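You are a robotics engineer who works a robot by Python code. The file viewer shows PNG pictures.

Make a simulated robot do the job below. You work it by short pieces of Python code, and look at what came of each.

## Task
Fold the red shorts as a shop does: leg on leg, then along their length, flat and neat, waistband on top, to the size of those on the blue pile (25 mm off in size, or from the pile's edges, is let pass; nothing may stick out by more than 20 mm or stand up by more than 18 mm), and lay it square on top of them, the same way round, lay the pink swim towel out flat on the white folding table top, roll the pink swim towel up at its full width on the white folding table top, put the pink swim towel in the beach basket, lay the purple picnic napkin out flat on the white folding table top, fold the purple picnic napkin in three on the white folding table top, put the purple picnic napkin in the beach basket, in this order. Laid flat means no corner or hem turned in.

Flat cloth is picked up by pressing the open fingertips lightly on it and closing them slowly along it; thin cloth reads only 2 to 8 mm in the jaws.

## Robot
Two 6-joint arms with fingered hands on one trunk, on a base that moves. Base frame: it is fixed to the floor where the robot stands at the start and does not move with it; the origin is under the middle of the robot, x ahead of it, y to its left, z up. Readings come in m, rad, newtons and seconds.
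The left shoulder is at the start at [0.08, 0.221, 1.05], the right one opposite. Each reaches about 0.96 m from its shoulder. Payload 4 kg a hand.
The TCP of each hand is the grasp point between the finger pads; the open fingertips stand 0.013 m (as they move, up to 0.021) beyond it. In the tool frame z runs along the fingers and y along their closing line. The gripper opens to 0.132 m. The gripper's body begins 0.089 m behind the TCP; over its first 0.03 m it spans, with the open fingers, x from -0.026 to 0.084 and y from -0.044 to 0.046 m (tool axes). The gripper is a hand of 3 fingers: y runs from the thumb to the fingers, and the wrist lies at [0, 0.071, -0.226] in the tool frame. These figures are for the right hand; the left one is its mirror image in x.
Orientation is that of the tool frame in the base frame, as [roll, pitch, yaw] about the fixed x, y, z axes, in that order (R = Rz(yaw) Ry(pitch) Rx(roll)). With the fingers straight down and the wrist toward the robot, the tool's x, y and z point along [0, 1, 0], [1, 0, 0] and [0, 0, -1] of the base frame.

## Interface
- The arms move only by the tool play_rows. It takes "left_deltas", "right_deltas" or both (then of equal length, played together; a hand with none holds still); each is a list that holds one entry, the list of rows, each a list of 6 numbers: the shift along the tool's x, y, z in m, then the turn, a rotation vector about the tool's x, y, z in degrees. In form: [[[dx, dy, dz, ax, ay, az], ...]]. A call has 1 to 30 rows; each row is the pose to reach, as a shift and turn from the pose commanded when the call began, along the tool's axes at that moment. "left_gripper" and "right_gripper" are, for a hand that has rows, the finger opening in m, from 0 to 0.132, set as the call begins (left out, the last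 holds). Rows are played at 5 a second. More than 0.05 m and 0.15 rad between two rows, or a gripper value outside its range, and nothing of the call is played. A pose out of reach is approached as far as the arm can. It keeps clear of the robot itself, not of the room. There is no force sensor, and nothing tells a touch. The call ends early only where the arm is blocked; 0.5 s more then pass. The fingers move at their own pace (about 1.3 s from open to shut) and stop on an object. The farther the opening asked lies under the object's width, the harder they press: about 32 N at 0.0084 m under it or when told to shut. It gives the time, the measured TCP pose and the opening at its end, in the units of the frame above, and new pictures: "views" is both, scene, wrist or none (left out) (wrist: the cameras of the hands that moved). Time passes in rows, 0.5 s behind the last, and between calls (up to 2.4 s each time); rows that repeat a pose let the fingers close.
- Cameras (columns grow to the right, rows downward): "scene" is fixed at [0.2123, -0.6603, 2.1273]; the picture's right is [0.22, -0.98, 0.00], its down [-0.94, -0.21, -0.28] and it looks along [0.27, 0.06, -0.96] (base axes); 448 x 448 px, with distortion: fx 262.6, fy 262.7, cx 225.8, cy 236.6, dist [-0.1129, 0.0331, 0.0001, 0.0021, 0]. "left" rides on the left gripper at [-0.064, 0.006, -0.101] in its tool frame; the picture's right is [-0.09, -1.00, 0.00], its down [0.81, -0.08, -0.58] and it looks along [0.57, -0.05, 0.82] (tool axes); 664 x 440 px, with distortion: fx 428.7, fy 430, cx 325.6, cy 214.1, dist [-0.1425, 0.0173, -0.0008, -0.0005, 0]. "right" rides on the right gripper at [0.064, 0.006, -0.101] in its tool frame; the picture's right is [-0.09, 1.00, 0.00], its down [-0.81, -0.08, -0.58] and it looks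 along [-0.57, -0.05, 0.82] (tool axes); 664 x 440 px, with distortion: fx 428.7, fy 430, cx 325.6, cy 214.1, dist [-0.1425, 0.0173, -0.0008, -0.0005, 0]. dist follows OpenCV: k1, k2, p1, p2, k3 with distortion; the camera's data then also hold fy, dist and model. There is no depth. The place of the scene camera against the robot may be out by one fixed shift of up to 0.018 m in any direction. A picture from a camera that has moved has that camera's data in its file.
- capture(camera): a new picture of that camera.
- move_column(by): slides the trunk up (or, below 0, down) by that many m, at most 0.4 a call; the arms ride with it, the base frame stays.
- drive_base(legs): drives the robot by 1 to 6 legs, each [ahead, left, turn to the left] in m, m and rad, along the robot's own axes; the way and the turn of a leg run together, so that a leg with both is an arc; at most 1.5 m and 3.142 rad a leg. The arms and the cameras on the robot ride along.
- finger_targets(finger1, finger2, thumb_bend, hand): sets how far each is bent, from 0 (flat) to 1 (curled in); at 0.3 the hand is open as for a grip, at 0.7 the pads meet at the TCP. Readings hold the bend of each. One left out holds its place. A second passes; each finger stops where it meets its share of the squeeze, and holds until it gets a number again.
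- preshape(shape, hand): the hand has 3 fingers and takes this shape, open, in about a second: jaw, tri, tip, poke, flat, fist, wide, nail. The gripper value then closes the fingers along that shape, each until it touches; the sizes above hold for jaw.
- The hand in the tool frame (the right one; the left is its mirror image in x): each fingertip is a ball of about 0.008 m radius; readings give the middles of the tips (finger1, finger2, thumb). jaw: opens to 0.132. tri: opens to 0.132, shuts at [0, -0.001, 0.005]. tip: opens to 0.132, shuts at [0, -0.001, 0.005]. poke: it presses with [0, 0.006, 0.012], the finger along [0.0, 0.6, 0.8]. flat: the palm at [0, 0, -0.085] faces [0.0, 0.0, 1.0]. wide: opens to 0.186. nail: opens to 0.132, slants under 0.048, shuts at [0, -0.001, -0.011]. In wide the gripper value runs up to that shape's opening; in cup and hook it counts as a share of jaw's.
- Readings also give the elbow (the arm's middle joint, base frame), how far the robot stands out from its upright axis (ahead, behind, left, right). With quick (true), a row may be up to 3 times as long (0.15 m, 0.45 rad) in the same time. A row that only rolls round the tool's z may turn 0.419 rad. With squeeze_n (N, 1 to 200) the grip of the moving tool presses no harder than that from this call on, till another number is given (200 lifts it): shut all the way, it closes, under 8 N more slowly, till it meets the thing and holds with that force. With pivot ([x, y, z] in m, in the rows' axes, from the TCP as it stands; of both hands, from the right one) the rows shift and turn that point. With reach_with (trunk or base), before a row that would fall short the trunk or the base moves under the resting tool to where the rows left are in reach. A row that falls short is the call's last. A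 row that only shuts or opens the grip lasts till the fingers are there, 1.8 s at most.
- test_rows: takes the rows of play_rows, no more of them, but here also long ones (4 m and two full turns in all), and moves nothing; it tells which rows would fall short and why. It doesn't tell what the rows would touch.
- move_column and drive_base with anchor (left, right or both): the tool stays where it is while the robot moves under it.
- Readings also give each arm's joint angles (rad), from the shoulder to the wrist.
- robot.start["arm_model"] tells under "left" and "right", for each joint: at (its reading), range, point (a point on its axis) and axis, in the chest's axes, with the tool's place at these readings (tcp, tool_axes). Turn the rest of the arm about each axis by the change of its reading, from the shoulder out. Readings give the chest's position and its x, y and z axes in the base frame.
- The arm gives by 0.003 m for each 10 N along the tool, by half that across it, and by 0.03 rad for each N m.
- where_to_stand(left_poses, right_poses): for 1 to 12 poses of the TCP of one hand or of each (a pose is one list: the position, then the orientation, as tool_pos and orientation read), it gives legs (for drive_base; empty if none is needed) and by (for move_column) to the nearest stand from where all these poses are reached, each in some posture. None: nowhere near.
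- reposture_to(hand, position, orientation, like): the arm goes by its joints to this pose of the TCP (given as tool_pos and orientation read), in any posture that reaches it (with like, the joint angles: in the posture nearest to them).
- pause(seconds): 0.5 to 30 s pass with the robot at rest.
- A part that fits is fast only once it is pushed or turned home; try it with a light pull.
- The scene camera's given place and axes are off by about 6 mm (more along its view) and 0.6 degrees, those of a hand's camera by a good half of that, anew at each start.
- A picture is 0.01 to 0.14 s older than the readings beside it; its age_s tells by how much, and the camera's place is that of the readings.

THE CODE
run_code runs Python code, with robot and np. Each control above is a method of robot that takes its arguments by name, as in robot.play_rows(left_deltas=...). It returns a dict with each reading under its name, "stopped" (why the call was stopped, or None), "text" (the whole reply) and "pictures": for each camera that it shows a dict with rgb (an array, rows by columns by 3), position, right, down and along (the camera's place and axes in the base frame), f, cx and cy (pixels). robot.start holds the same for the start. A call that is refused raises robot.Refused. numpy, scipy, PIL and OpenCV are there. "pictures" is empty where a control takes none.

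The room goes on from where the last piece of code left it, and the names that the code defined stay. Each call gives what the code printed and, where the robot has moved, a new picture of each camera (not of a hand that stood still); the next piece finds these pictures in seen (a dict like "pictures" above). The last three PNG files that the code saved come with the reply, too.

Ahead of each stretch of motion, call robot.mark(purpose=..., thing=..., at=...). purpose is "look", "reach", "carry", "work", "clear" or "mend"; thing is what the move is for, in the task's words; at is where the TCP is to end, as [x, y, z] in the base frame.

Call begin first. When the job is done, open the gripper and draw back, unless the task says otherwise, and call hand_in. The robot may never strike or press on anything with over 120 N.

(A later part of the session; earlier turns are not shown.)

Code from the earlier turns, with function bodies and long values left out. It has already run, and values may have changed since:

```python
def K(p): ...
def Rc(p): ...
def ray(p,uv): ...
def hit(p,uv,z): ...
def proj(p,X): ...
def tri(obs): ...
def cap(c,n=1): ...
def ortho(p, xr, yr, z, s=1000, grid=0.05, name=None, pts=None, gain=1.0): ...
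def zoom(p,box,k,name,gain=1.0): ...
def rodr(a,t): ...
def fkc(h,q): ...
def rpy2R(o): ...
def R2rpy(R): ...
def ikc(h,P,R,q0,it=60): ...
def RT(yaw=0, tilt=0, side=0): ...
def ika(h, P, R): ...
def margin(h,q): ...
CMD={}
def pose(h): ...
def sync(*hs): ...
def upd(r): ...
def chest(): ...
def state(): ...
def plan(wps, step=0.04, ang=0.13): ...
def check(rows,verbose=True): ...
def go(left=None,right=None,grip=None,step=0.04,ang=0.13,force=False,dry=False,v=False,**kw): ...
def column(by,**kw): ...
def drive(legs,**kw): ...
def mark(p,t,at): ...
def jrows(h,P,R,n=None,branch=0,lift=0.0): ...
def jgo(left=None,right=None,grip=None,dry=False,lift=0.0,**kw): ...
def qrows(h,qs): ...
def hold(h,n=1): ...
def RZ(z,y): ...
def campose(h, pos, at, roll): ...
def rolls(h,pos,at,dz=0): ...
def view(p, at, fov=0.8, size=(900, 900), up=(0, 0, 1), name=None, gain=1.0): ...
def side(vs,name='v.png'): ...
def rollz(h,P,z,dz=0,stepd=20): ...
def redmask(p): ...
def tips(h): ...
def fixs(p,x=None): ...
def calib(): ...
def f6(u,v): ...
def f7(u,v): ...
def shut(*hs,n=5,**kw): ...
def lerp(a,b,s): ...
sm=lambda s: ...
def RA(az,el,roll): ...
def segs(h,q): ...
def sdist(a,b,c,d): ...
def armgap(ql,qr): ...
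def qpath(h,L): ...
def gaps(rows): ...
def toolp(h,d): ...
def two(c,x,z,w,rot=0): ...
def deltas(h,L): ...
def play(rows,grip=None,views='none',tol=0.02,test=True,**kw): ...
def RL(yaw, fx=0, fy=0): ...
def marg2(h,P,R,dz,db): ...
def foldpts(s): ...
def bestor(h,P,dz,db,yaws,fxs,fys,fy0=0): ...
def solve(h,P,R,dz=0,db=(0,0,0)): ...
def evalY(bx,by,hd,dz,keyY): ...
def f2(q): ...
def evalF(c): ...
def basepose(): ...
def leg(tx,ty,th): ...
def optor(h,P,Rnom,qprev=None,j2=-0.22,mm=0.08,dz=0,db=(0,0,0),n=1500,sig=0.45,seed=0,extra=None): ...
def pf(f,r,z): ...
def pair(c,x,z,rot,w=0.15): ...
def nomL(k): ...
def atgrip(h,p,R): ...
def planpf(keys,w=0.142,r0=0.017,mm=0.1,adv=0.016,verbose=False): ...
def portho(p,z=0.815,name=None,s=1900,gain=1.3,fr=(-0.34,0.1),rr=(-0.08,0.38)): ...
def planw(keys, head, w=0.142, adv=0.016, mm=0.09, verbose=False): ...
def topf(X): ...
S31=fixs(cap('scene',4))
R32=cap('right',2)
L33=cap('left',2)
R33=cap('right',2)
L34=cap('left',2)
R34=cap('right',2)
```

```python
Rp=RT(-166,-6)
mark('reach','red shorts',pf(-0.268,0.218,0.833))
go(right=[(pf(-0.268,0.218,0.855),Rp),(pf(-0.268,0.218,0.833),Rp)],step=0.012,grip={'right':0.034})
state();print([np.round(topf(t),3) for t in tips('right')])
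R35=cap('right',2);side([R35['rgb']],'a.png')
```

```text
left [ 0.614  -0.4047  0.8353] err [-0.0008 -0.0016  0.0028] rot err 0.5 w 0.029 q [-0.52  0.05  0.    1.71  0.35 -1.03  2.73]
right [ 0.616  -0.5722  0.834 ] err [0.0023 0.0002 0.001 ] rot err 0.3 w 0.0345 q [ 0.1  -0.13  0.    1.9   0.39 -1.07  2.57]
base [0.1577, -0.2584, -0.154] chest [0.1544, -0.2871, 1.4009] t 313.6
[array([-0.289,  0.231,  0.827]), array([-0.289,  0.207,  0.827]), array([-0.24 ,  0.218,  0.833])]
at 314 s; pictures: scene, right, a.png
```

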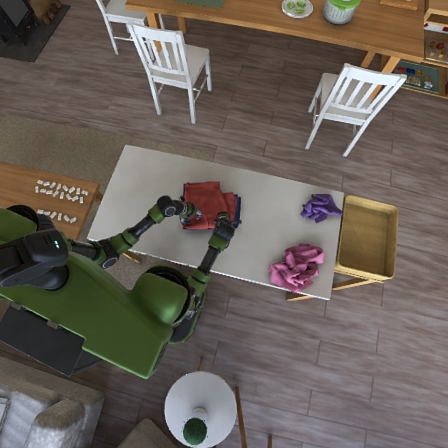

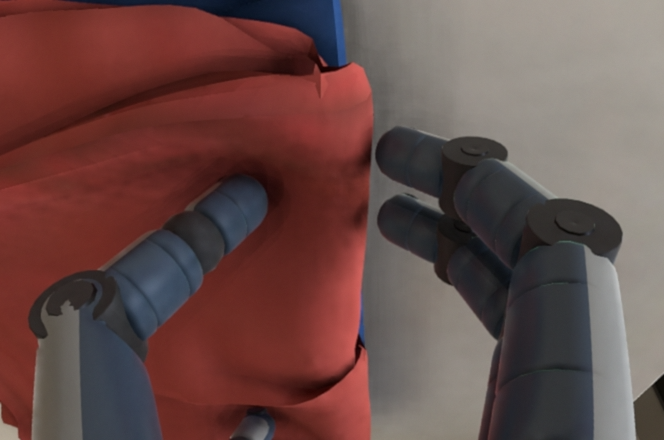

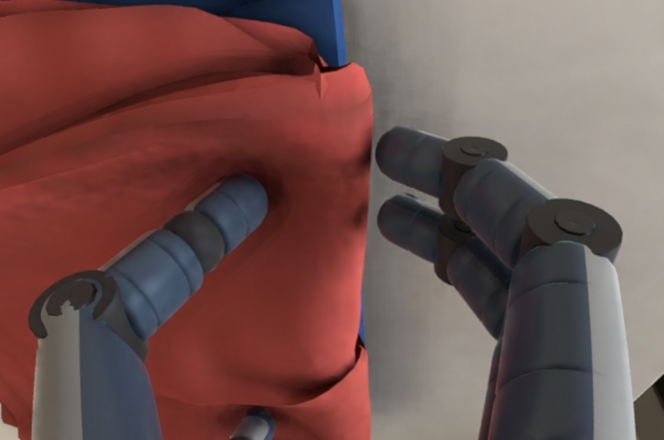

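```python
go(right=[pf(-0.267,0.218,0.8297)],step=0.01)
shut('right',n=4)
state();print([np.round(topf(t),3) for t in tips('right')])
R35=cap('right',2);L35=cap('left',2);side([L35['rgb'],R35['rgb']],'a.png')
```

```text
right w 0.0096 [[0.0122, 0.0075, 0.0056], [-0.0126, 0.01, 0.0065], [-0.0003, -0.0195, 0.0039]]
left [ 0.6138 -0.4046  0.8356] err [-0.001  -0.0015  0.0031] rot err 0.5 w 0.0274 q [-0.52  0.05  0.    1.71  0.35 -1.03  2.73]
right [ 0.6145 -0.5716  0.8313] err [-0.0002  0.0005  0.0016] rot err 0.4 w 0.0096 q [ 0.1  -0.13  0.    1.89  0.39 -1.06  2.56]
base [0.1577, -0.2584, -0.154] chest [0.154, -0.2869, 1.4009] t 316.1
[array([-0.274,  0.23 ,  0.825]), array([-0.276,  0.205,  0.824]), array([-0.247,  0.217,  0.83 ])]
at 316 s; pictures: scene, right, a.png
```

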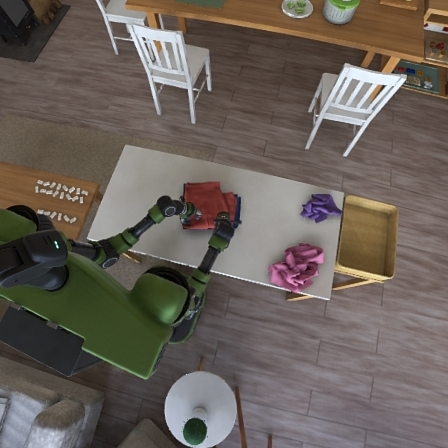

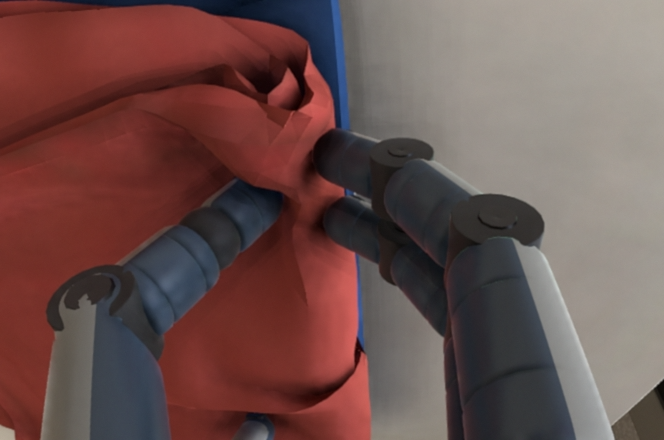

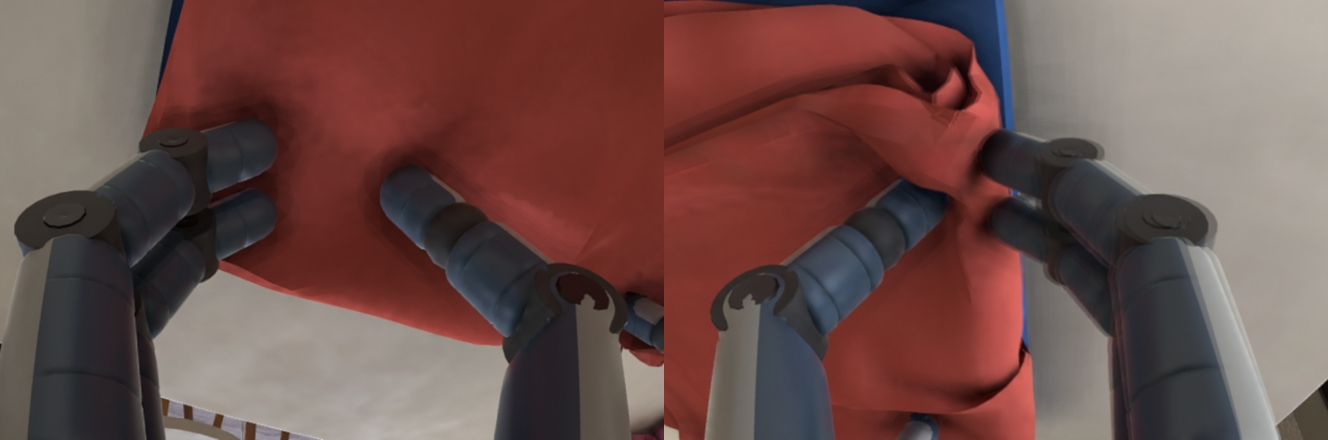

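```python
mark('work','red shorts',pf(-0.272,0.234,0.838))
go(right=[pf(-0.268,0.22,0.836),pf(-0.272,0.234,0.838)],step=0.005)
state();print([np.round(topf(t),3) for t in tips('right')])
R36=cap('right',2);L36=cap('left',2);side([L36['rgb'],R36['rgb']],'a.png')
```

```text
left [ 0.6142 -0.4048  0.8354] err [-0.0006 -0.0017  0.0029] rot err 0.4 w 0.0286 q [-0.52  0.05  0.    1.71  0.35 -1.03  2.73]
right [ 0.6137 -0.5857  0.8374] err [ 0.      0.0032 -0.0006] rot err 0.4 w 0.0052 q [ 0.15 -0.11  0.    1.9   0.42 -1.1   2.52]
base [0.1577, -0.2583, -0.154] chest [0.1541, -0.2857, 1.4017] t 318.0
[array([-0.273,  0.243,  0.832]), array([-0.274,  0.219,  0.832]), array([-0.256,  0.231,  0.836])]
at 318 s; pictures: scene, right, a.png
```

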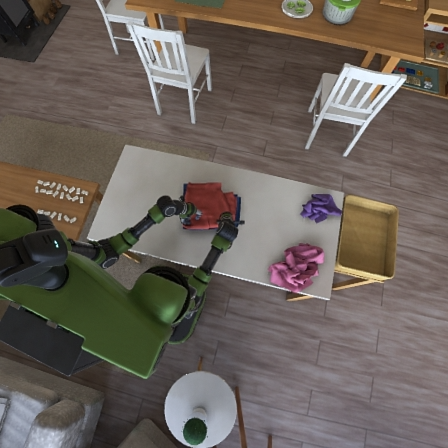

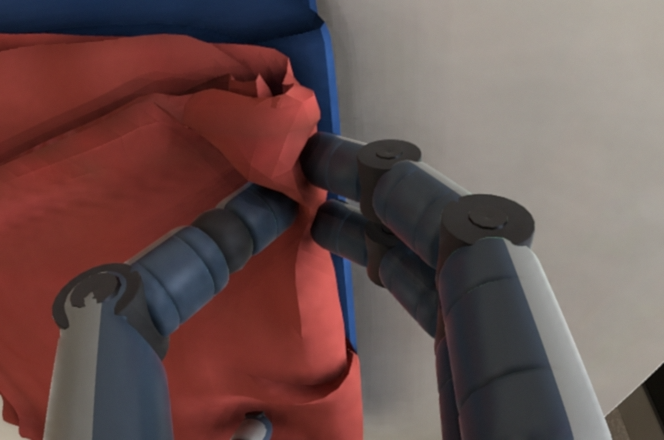

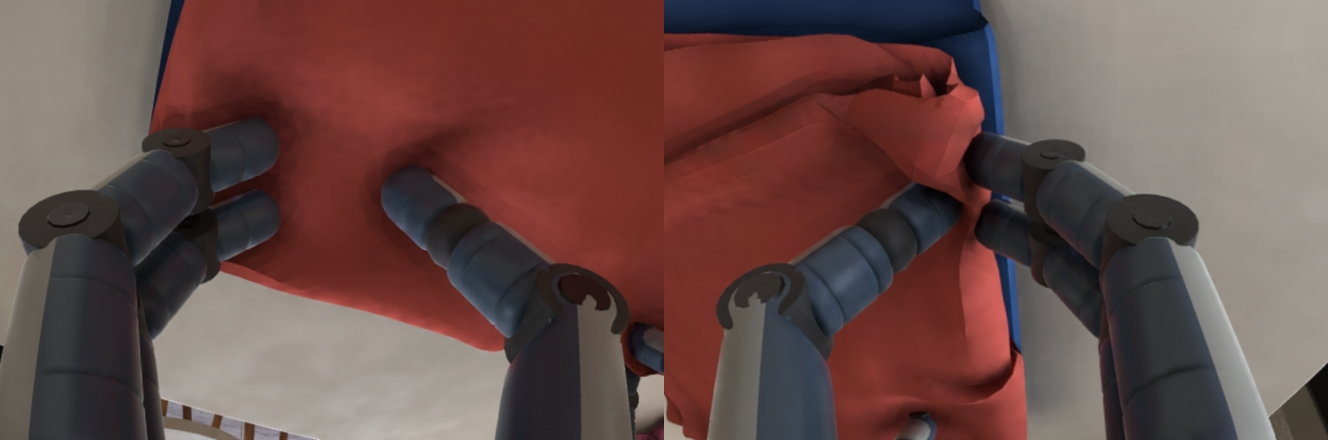

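```python
R36=cap('right',4);L36=cap('left',4)
zoom(R36,(150,240,450,440),3,'a.png',1.6);zoom(L36,(400,220,664,420),3,'b.png',1.6)
S36=fixs(cap('scene',4));side([portho(S31,0.83,s=1500),portho(S36,0.83,s=1500)],'c.png')
```

```text
at 318 s; pictures: a.png, b.png, c.png
```

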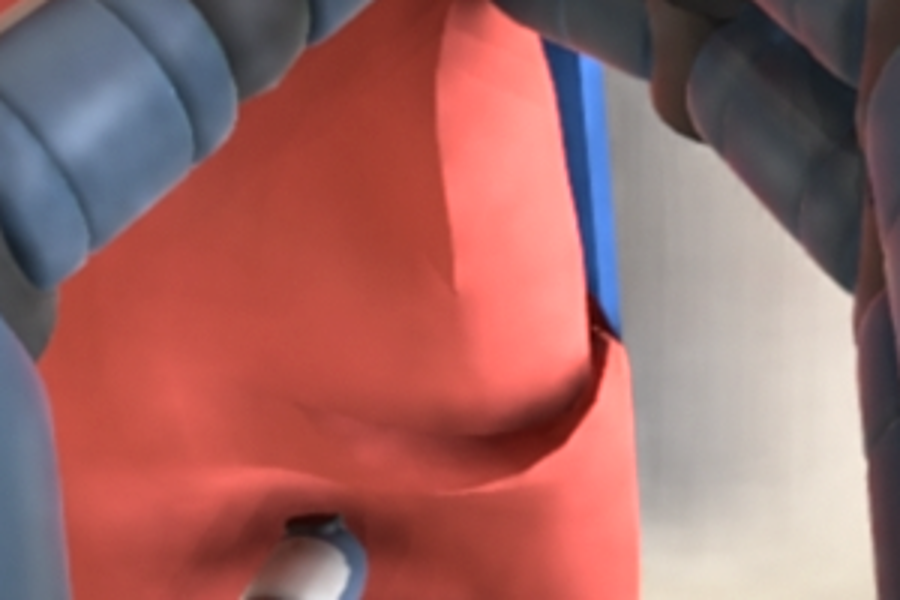

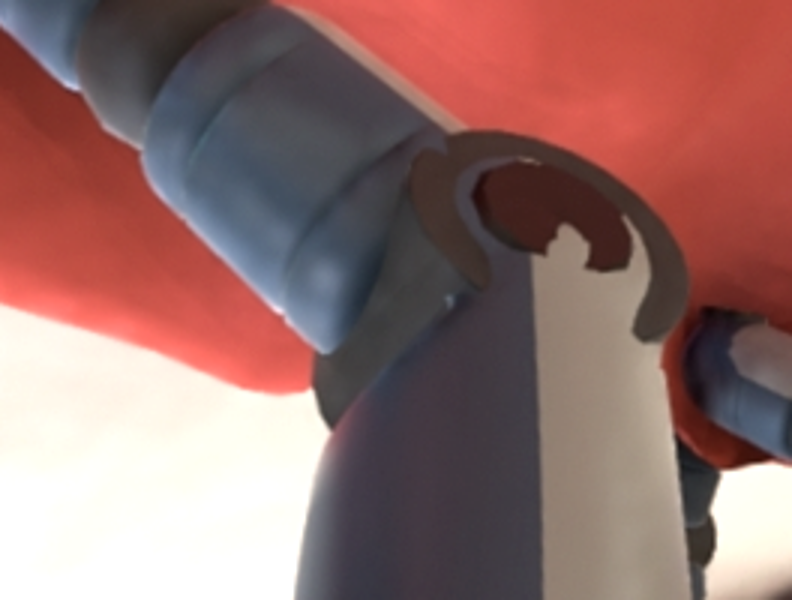

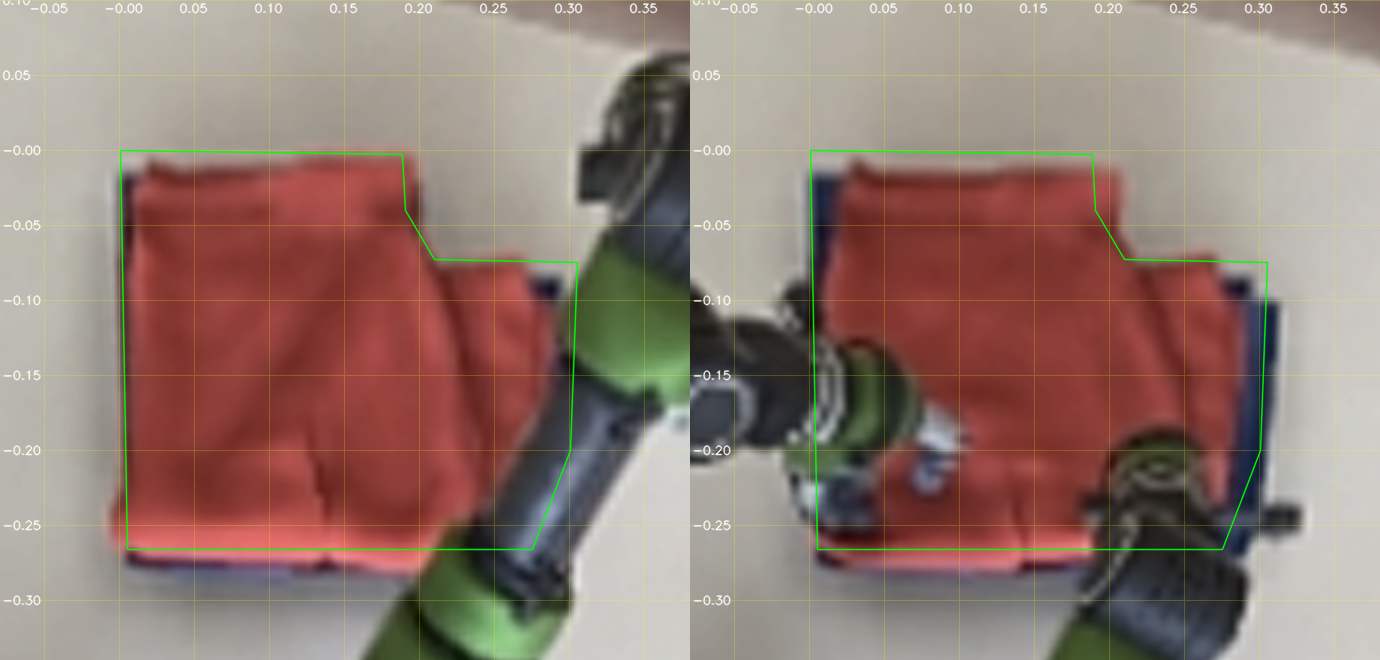

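```python
mark('work','red shorts',pf(-0.279,0.244,0.838))
go(right=[pf(-0.279,0.244,0.838)],step=0.004)
state();print([np.round(topf(t),3) for t in tips('right')])
R37=cap('right',2);L37=cap('left',2);side([L37['rgb'],R37['rgb']],'a.png')
S37=fixs(cap('scene',4));side([portho(S36,0.83,s=1500),portho(S37,0.83,s=1500)],'c.png')
```

```text
left [ 0.6156 -0.4058  0.8351] err [ 0.0008 -0.0027  0.0026] rot err 0.5 w 0.0309 q [-0.52  0.05  0.    1.71  0.35 -1.03  2.73]
right [ 0.61   -0.5976  0.8385] err [0.0007 0.0026 0.0005] rot err 0.5 w 0.0051 q [ 0.18 -0.11  0.    1.9   0.45 -1.12  2.49]
base [0.1577, -0.2584, -0.154] chest [0.1544, -0.2857, 1.4017] t 319.6
[array([-0.28 ,  0.253,  0.833]), array([-0.28 ,  0.23 ,  0.833]), array([-0.262,  0.242,  0.837])]
at 320 s; pictures: scene, right, left, a.png, c.png
```

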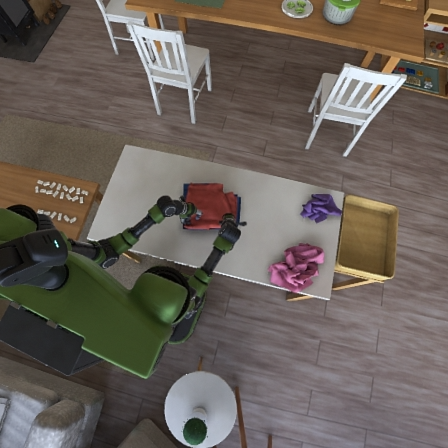

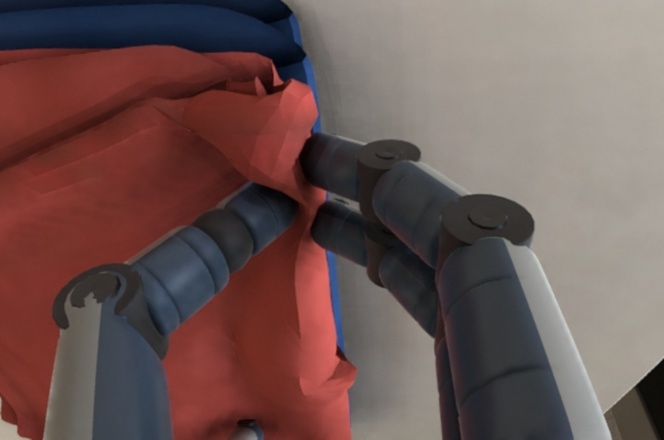

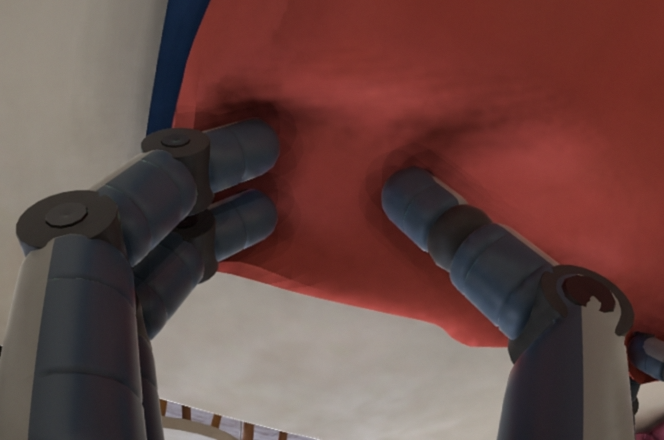

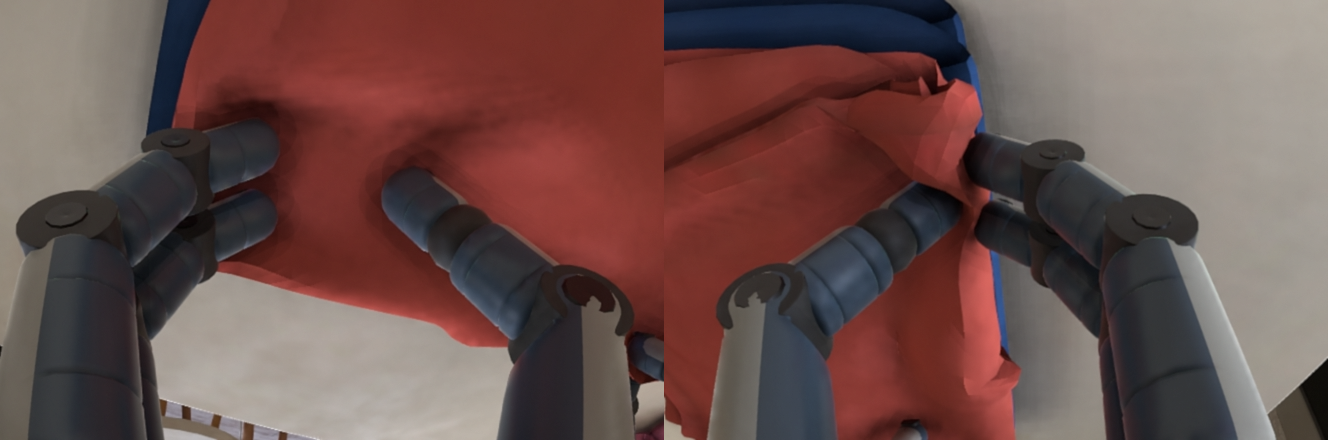

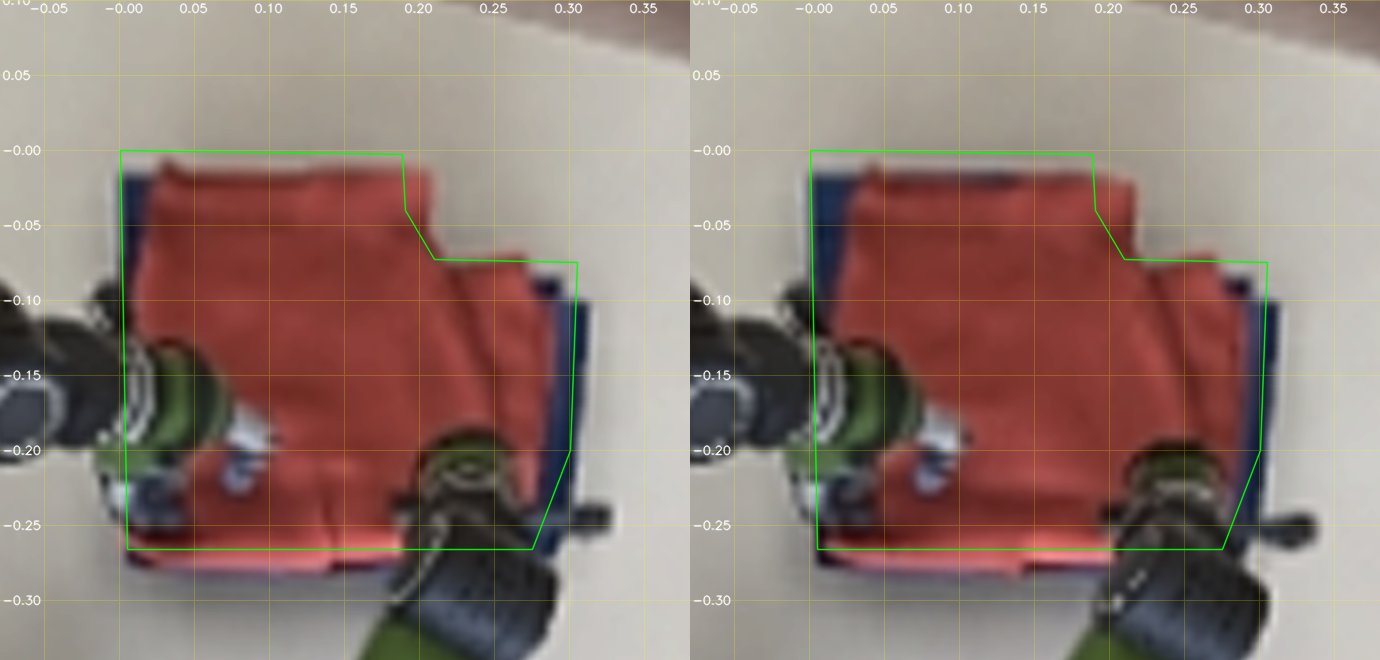

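```python
mark('clear','red shorts',pf(-0.2,0.33,1.0))
go(right=[pf(-0.277,0.243,0.835),None,None],step=0.004,grip={'right':0.028})
go(right=[pf(-0.277,0.243,0.87),(pf(-0.2,0.33,1.0),RT(-160))],left=[pf(-0.226,0.054,0.87),(pf(-0.13,-0.06,0.99),RT(140))],step=[0.012,0.04],grip={'left':0.032})
state()
R38=cap('right',3);L38=cap('left',3);S38=fixs(cap('scene',4));side([L38['rgb'],R38['rgb']],'a.png')
side([portho(L38,0.825,s=1500),portho(R38,0.825,s=1500)],'b.png')
side([portho(S38,0.825,s=1500)],'c.png')
```

```text
left [ 0.679  -0.2692  0.9893] err [-0.0013  0.     -0.0007] rot err 0.2 w 0.0316 q [-0.24  0.14  0.    2.09  0.21 -1.54  2.91]
right [ 0.707  -0.6643  1.0014] err [0.0002 0.0003 0.0014] rot err 0.3 w 0.0285 q [ 0.22  0.37  0.    1.82  0.42 -1.62  2.56]
base [0.1577, -0.2583, -0.154] chest [0.1551, -0.2872, 1.4008] t 324.0
at 324 s; pictures: scene, right, left, a.png, b.png, c.png
```

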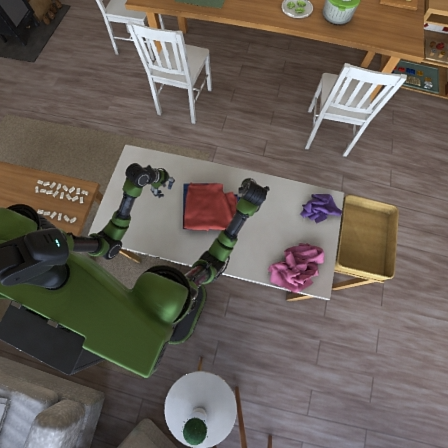

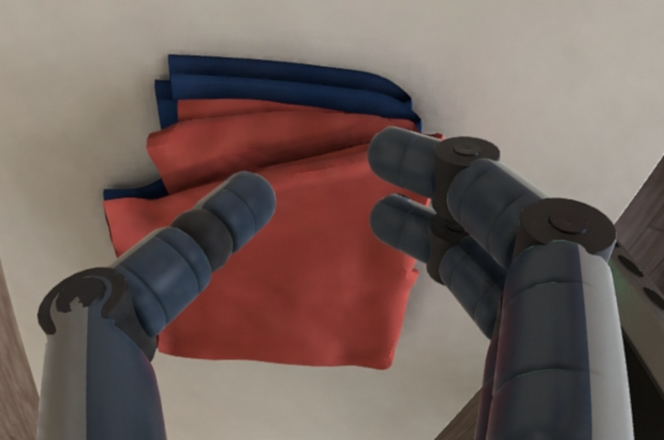

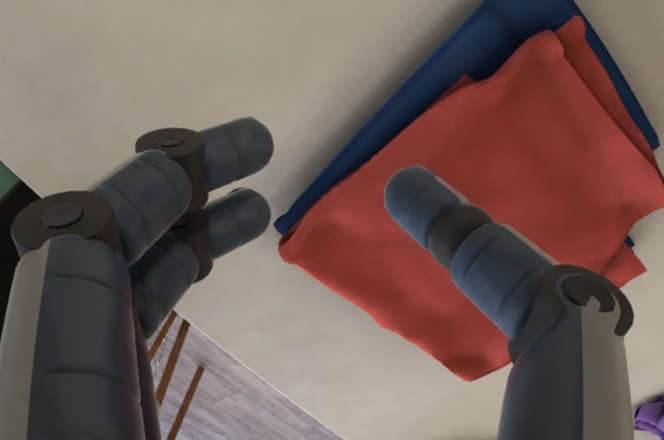

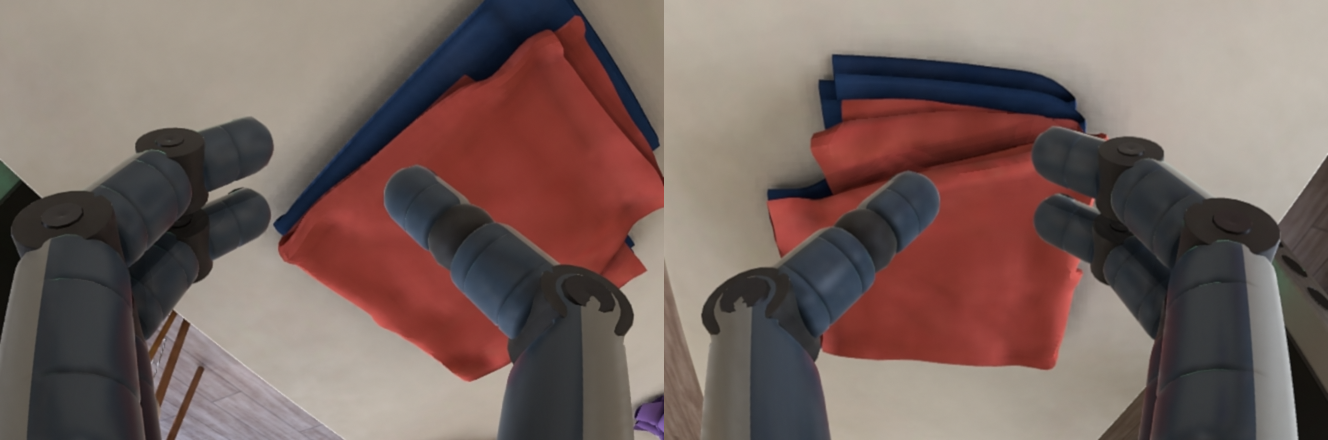

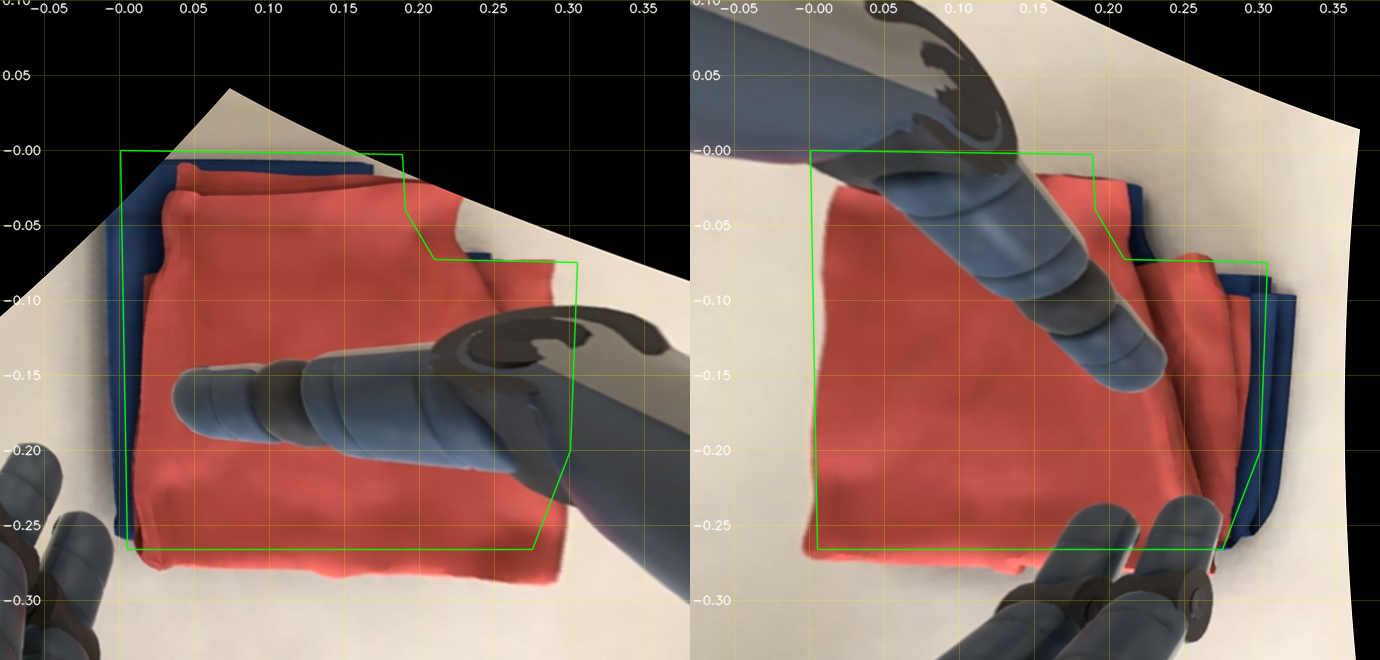

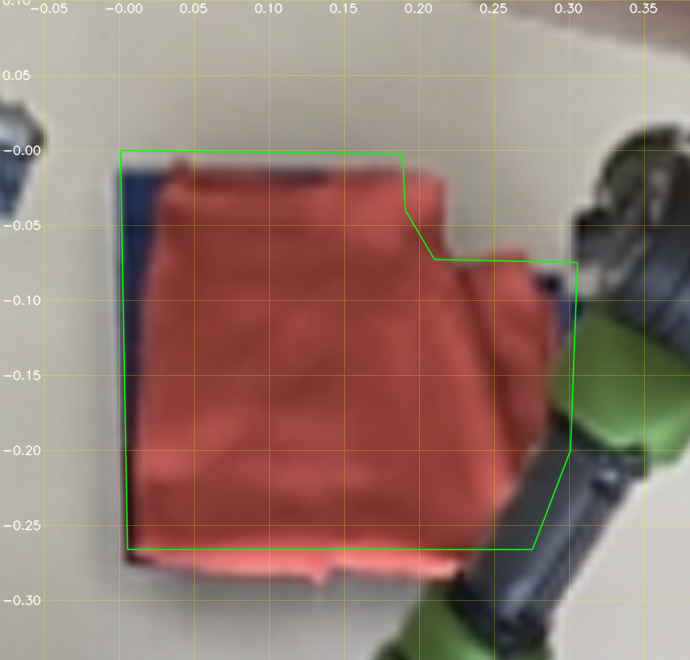

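```python
Rw=RT(104,-5)
mark('reach','red shorts',pf(-0.05,0.032,0.831))
go(left=[(pf(-0.05,0.028,0.88),Rw),(pf(-0.05,0.032,0.842),Rw)],step=[0.04,0.015],grip={'left':0.036},v=True)
state();print([np.round(topf(t),3) for t in tips('left')])
L39=cap('left',3);R39=cap('right',3);side([L39['rgb'],R39['rgb']],'a.png')
side([portho(L39,0.818,s=2500,fr=(-0.2,0.05),rr=(-0.05,0.2))],'b.png')
```

```text
chk left n 8 margin 0.22 elbowz 1.04 jump 0.18 qend [-0.19  0.4   0.    1.27  0.69 -1.23  2.07]  []
left [ 0.78   -0.3376  0.8418] err [-0.0002  0.0015 -0.0002] rot err 0.3 w 0.035 q [-0.19  0.38  0.    1.27  0.7  -1.22  2.06]
right [ 0.7073 -0.6644  1.0011] err [0.0005 0.0002 0.0011] rot err 0.1 w 0.0285 q [ 0.22  0.37  0.    1.82  0.42 -1.62  2.56]
base [0.1577, -0.2584, -0.154] chest [0.1564, -0.2866, 1.4014] t 326.1
[array([-0.038,  0.005,  0.834]), array([-0.062,  0.005,  0.834]), array([-0.05 ,  0.058,  0.841])]
at 326 s; pictures: scene, left, a.png, b.png
```

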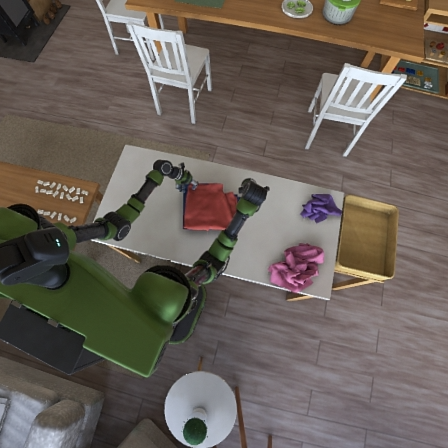

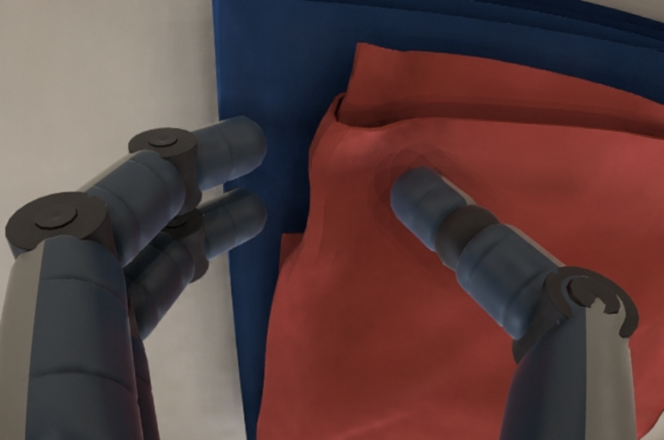

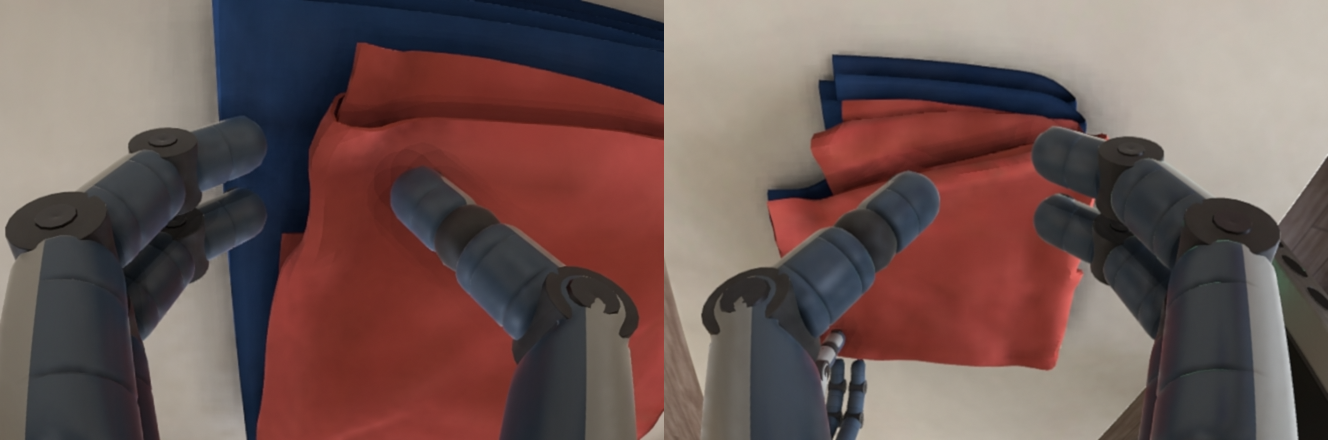

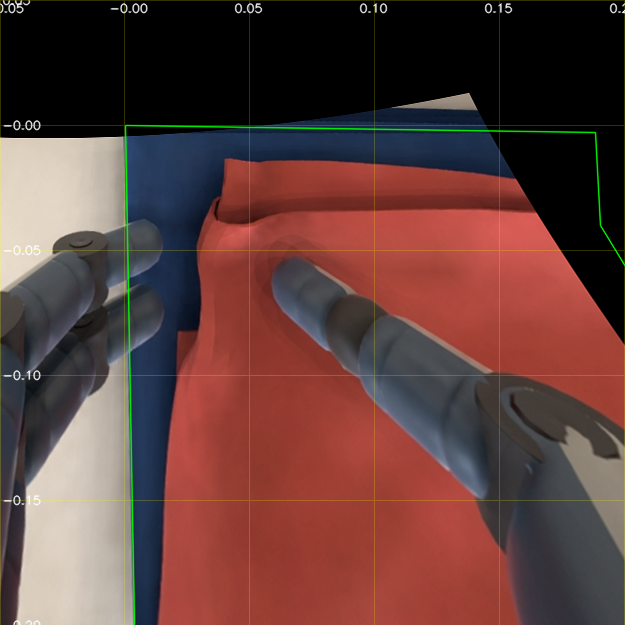

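```python
Rw=RT(104,-2)
go(left=[(pf(-0.051,0.047,0.84),Rw),(pf(-0.051,0.047,0.8275),Rw)],step=0.006,grip={'left':0.046})
state();print([np.round(topf(t),3) for t in tips('left')])
L40=cap('left',2);side([L40['rgb']],'a.png')
```

```text
left [ 0.7821 -0.3535  0.8301] err [-0.0008  0.0004  0.0026] rot err 0.4 w 0.0447 q [-0.24  0.43  0.    1.18  0.65 -1.18  2.09]
right [ 0.7066 -0.6642  1.0015] err [-0.0002  0.0004  0.0015] rot err 0.3 w 0.0285 q [ 0.22  0.37  0.    1.82  0.42 -1.62  2.56]
base [0.1577, -0.2584, -0.154] chest [0.1558, -0.2868, 1.4015] t 327.7
[array([-0.039,  0.015,  0.823]), array([-0.064,  0.016,  0.822]), array([-0.052,  0.077,  0.827])]
at 328 s; pictures: scene, left, a.png
```

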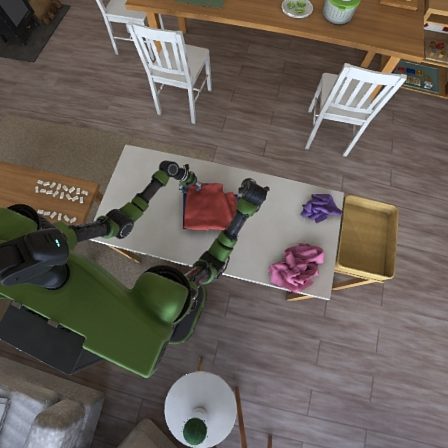

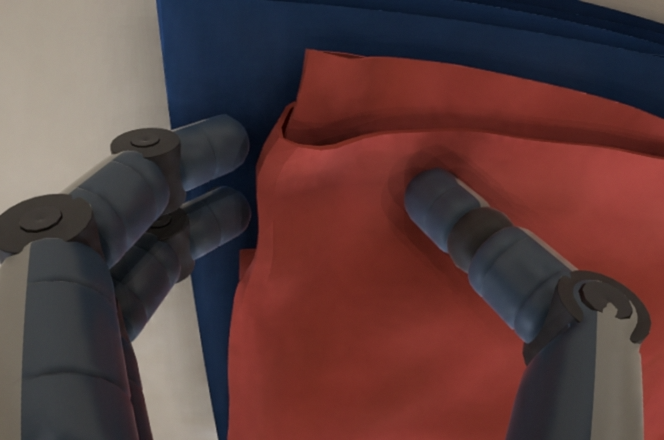

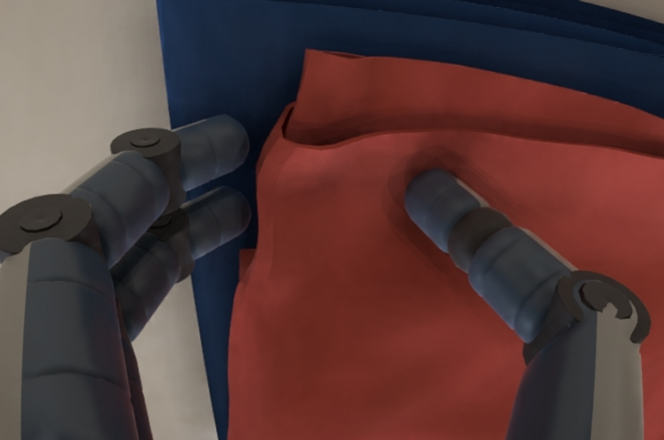

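```python
CMD['left']=CMD['left']
rows={'left':[(pf(-0.051,0.047,0.829),Rw)]*5}
play(rows,grip={'left':0.0})
state();print([np.round(topf(t),3) for t in tips('left')])
L40=cap('left',2);R40=cap('right',2);side([L40['rgb'],R40['rgb']],'a.png')
```

```text
left [ 0.7838 -0.353   0.8307] err [0.0009 0.0009 0.0017] rot err 0.6 w 0.0159 q [-0.24  0.43  0.    1.18  0.65 -1.18  2.09]
right [ 0.7069 -0.6639  1.0014] err [0.0001 0.0007 0.0014] rot err 0.3 w 0.0285 q [ 0.22  0.37  0.    1.82  0.42 -1.62  2.56]
base [0.1577, -0.2583, -0.154] chest [0.1559, -0.2866, 1.4015] t 329.2
[array([-0.037,  0.036,  0.825]), array([-0.062,  0.038,  0.825]), array([-0.051,  0.072,  0.826])]
at 330 s; pictures: scene, left, a.png
```

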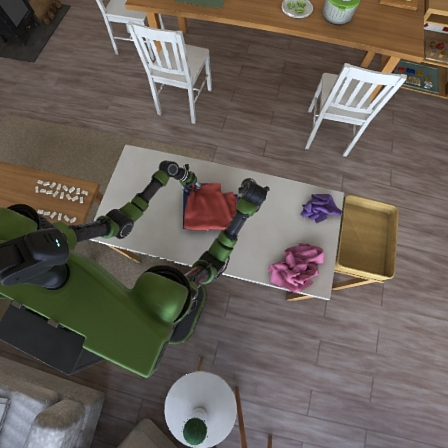

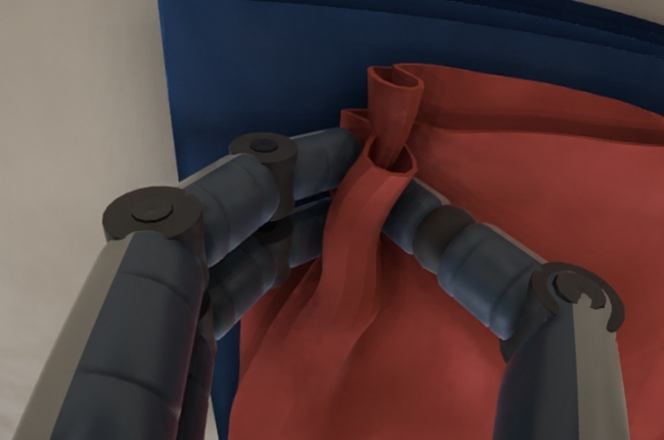

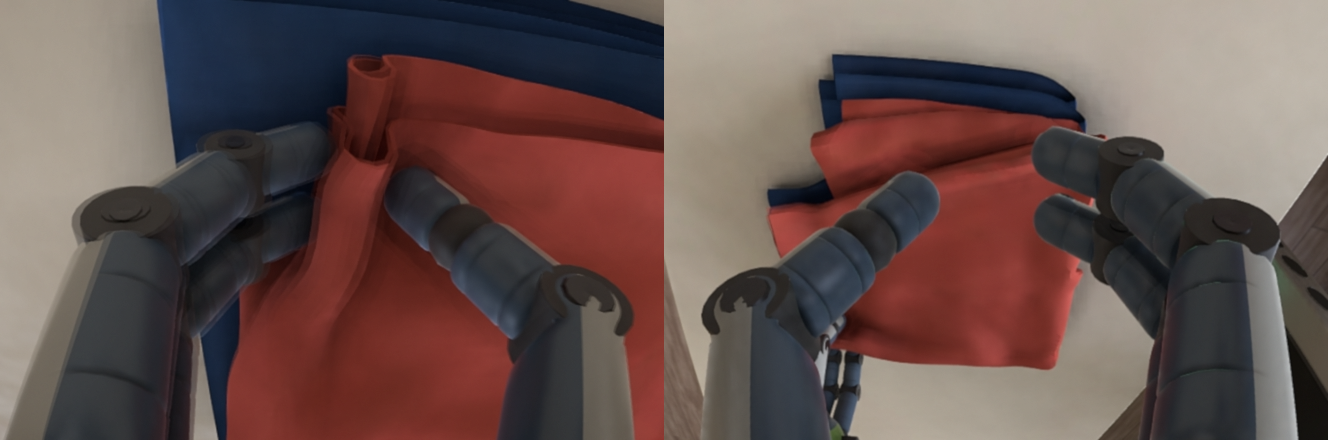

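```python
mark('work','red shorts',pf(-0.046,0.03,0.838))
go(left=[pf(-0.051,0.046,0.838),pf(-0.046,0.030,0.838)],step=0.005)
state();print([np.round(topf(t),3) for t in tips('left')])
L41=cap('left',2);R41=cap('right',3);S41=fixs(cap('scene',4));side([L41['rgb'],R41['rgb']],'a.png')
side([portho(R41,0.822,s=1500),portho(S41,0.822,s=1500)],'b.png')
```

```text
left [ 0.7841 -0.3363  0.8371] err [ 0.0005 -0.0001 -0.0009] rot err 0.4 w 0.0092 q [-0.2   0.41  0.    1.23  0.64 -1.23  2.08]
right [ 0.707  -0.6644  1.0013] err [0.0002 0.0002 0.0013] rot err 0.2 w 0.0285 q [ 0.22  0.37  0.    1.82  0.42 -1.62  2.56]
base [0.1577, -0.2584, -0.154] chest [0.1564, -0.2877, 1.4014] t 332.1
[array([-0.034,  0.03 ,  0.834]), array([-0.057,  0.031,  0.835]), array([-0.046,  0.048,  0.835])]
at 332 s; pictures: scene, left, a.png, b.png
```

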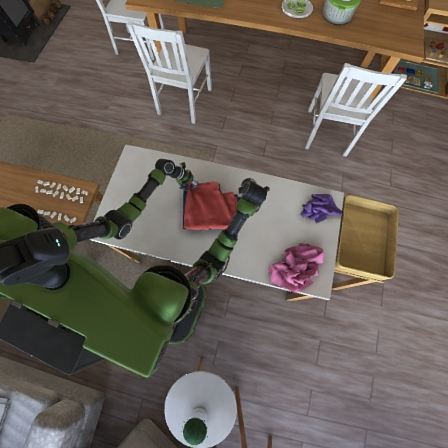

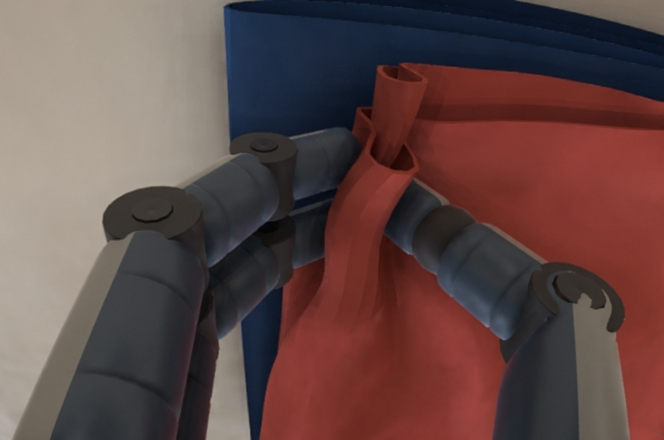

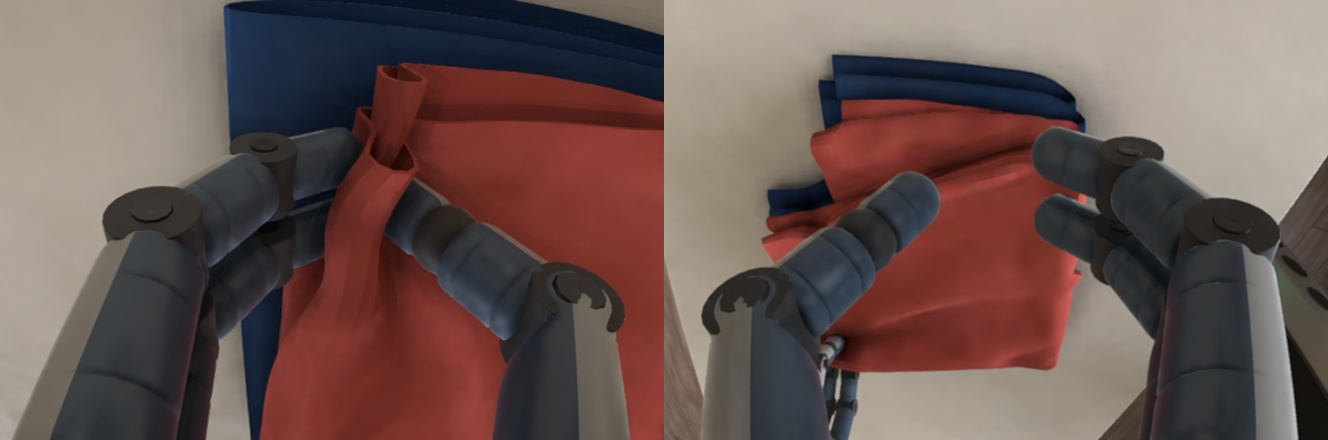

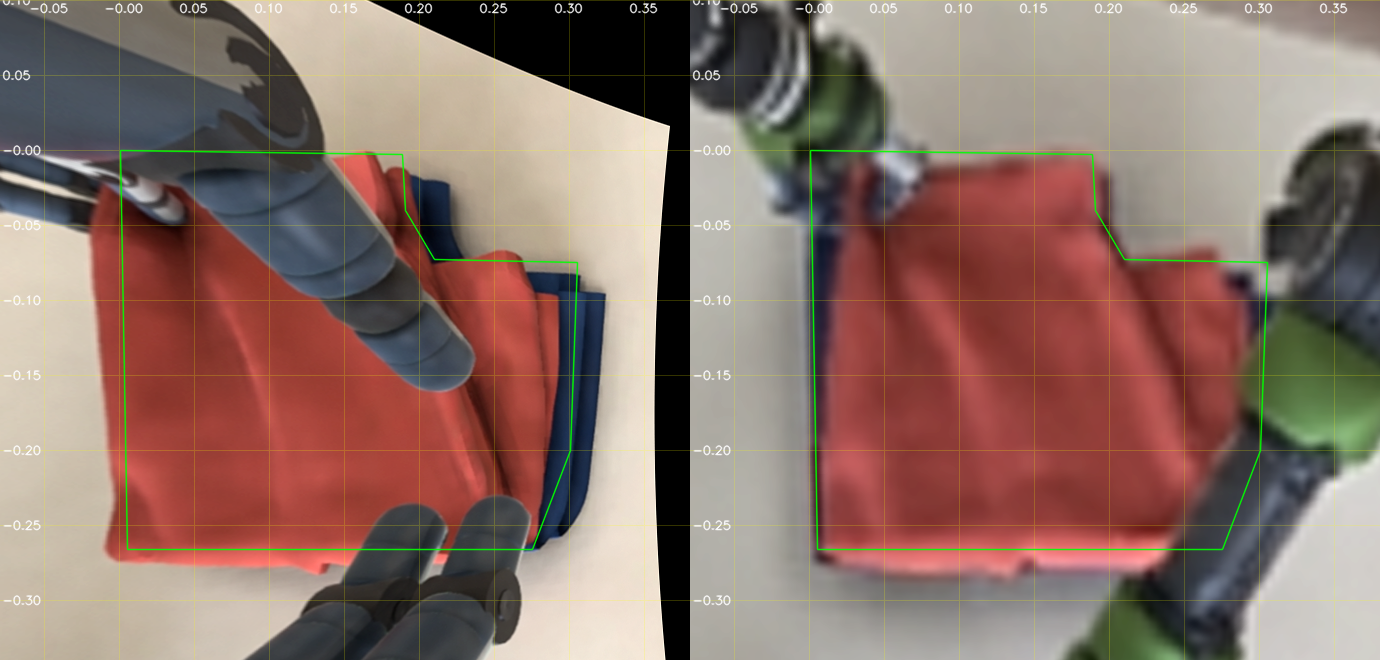

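```python
mark('clear','red shorts',pf(-0.13,-0.1,1.0))
go(left=[pf(-0.046,0.022,0.838),pf(-0.046,0.02,0.842),pf(-0.046,0.015,0.875),(pf(-0.13,-0.1,1.0),RT(140))],step=[0.003,0.003,0.012,0.04],grip={'left':0.04})
state()
L42=cap('left',3);R42=cap('right',3);S42=fixs(cap('scene',4));side([L42['rgb'],R42['rgb']],'a.png')
side([portho(L42,0.825,s=1500),portho(R42,0.825,s=1500)],'b.png')
side([portho(S42,0.825,s=1500)],'c.png')
```

```text
left [ 0.6703 -0.2297  0.9992] err [-0.0004  0.0007 -0.0008] rot err 0.6 w 0.0394 q [-0.14  0.1   0.    2.17  0.27 -1.59  2.85]
right [ 0.7073 -0.6643  1.0012] err [0.0005 0.0003 0.0012] rot err 0.1 w 0.0285 q [ 0.22  0.37  0.    1.82  0.42 -1.62  2.56]
base [0.1577, -0.2583, -0.154] chest [0.1562, -0.2876, 1.4024] t 335.5
at 335 s; pictures: scene, left, a.png, b.png, c.png
```

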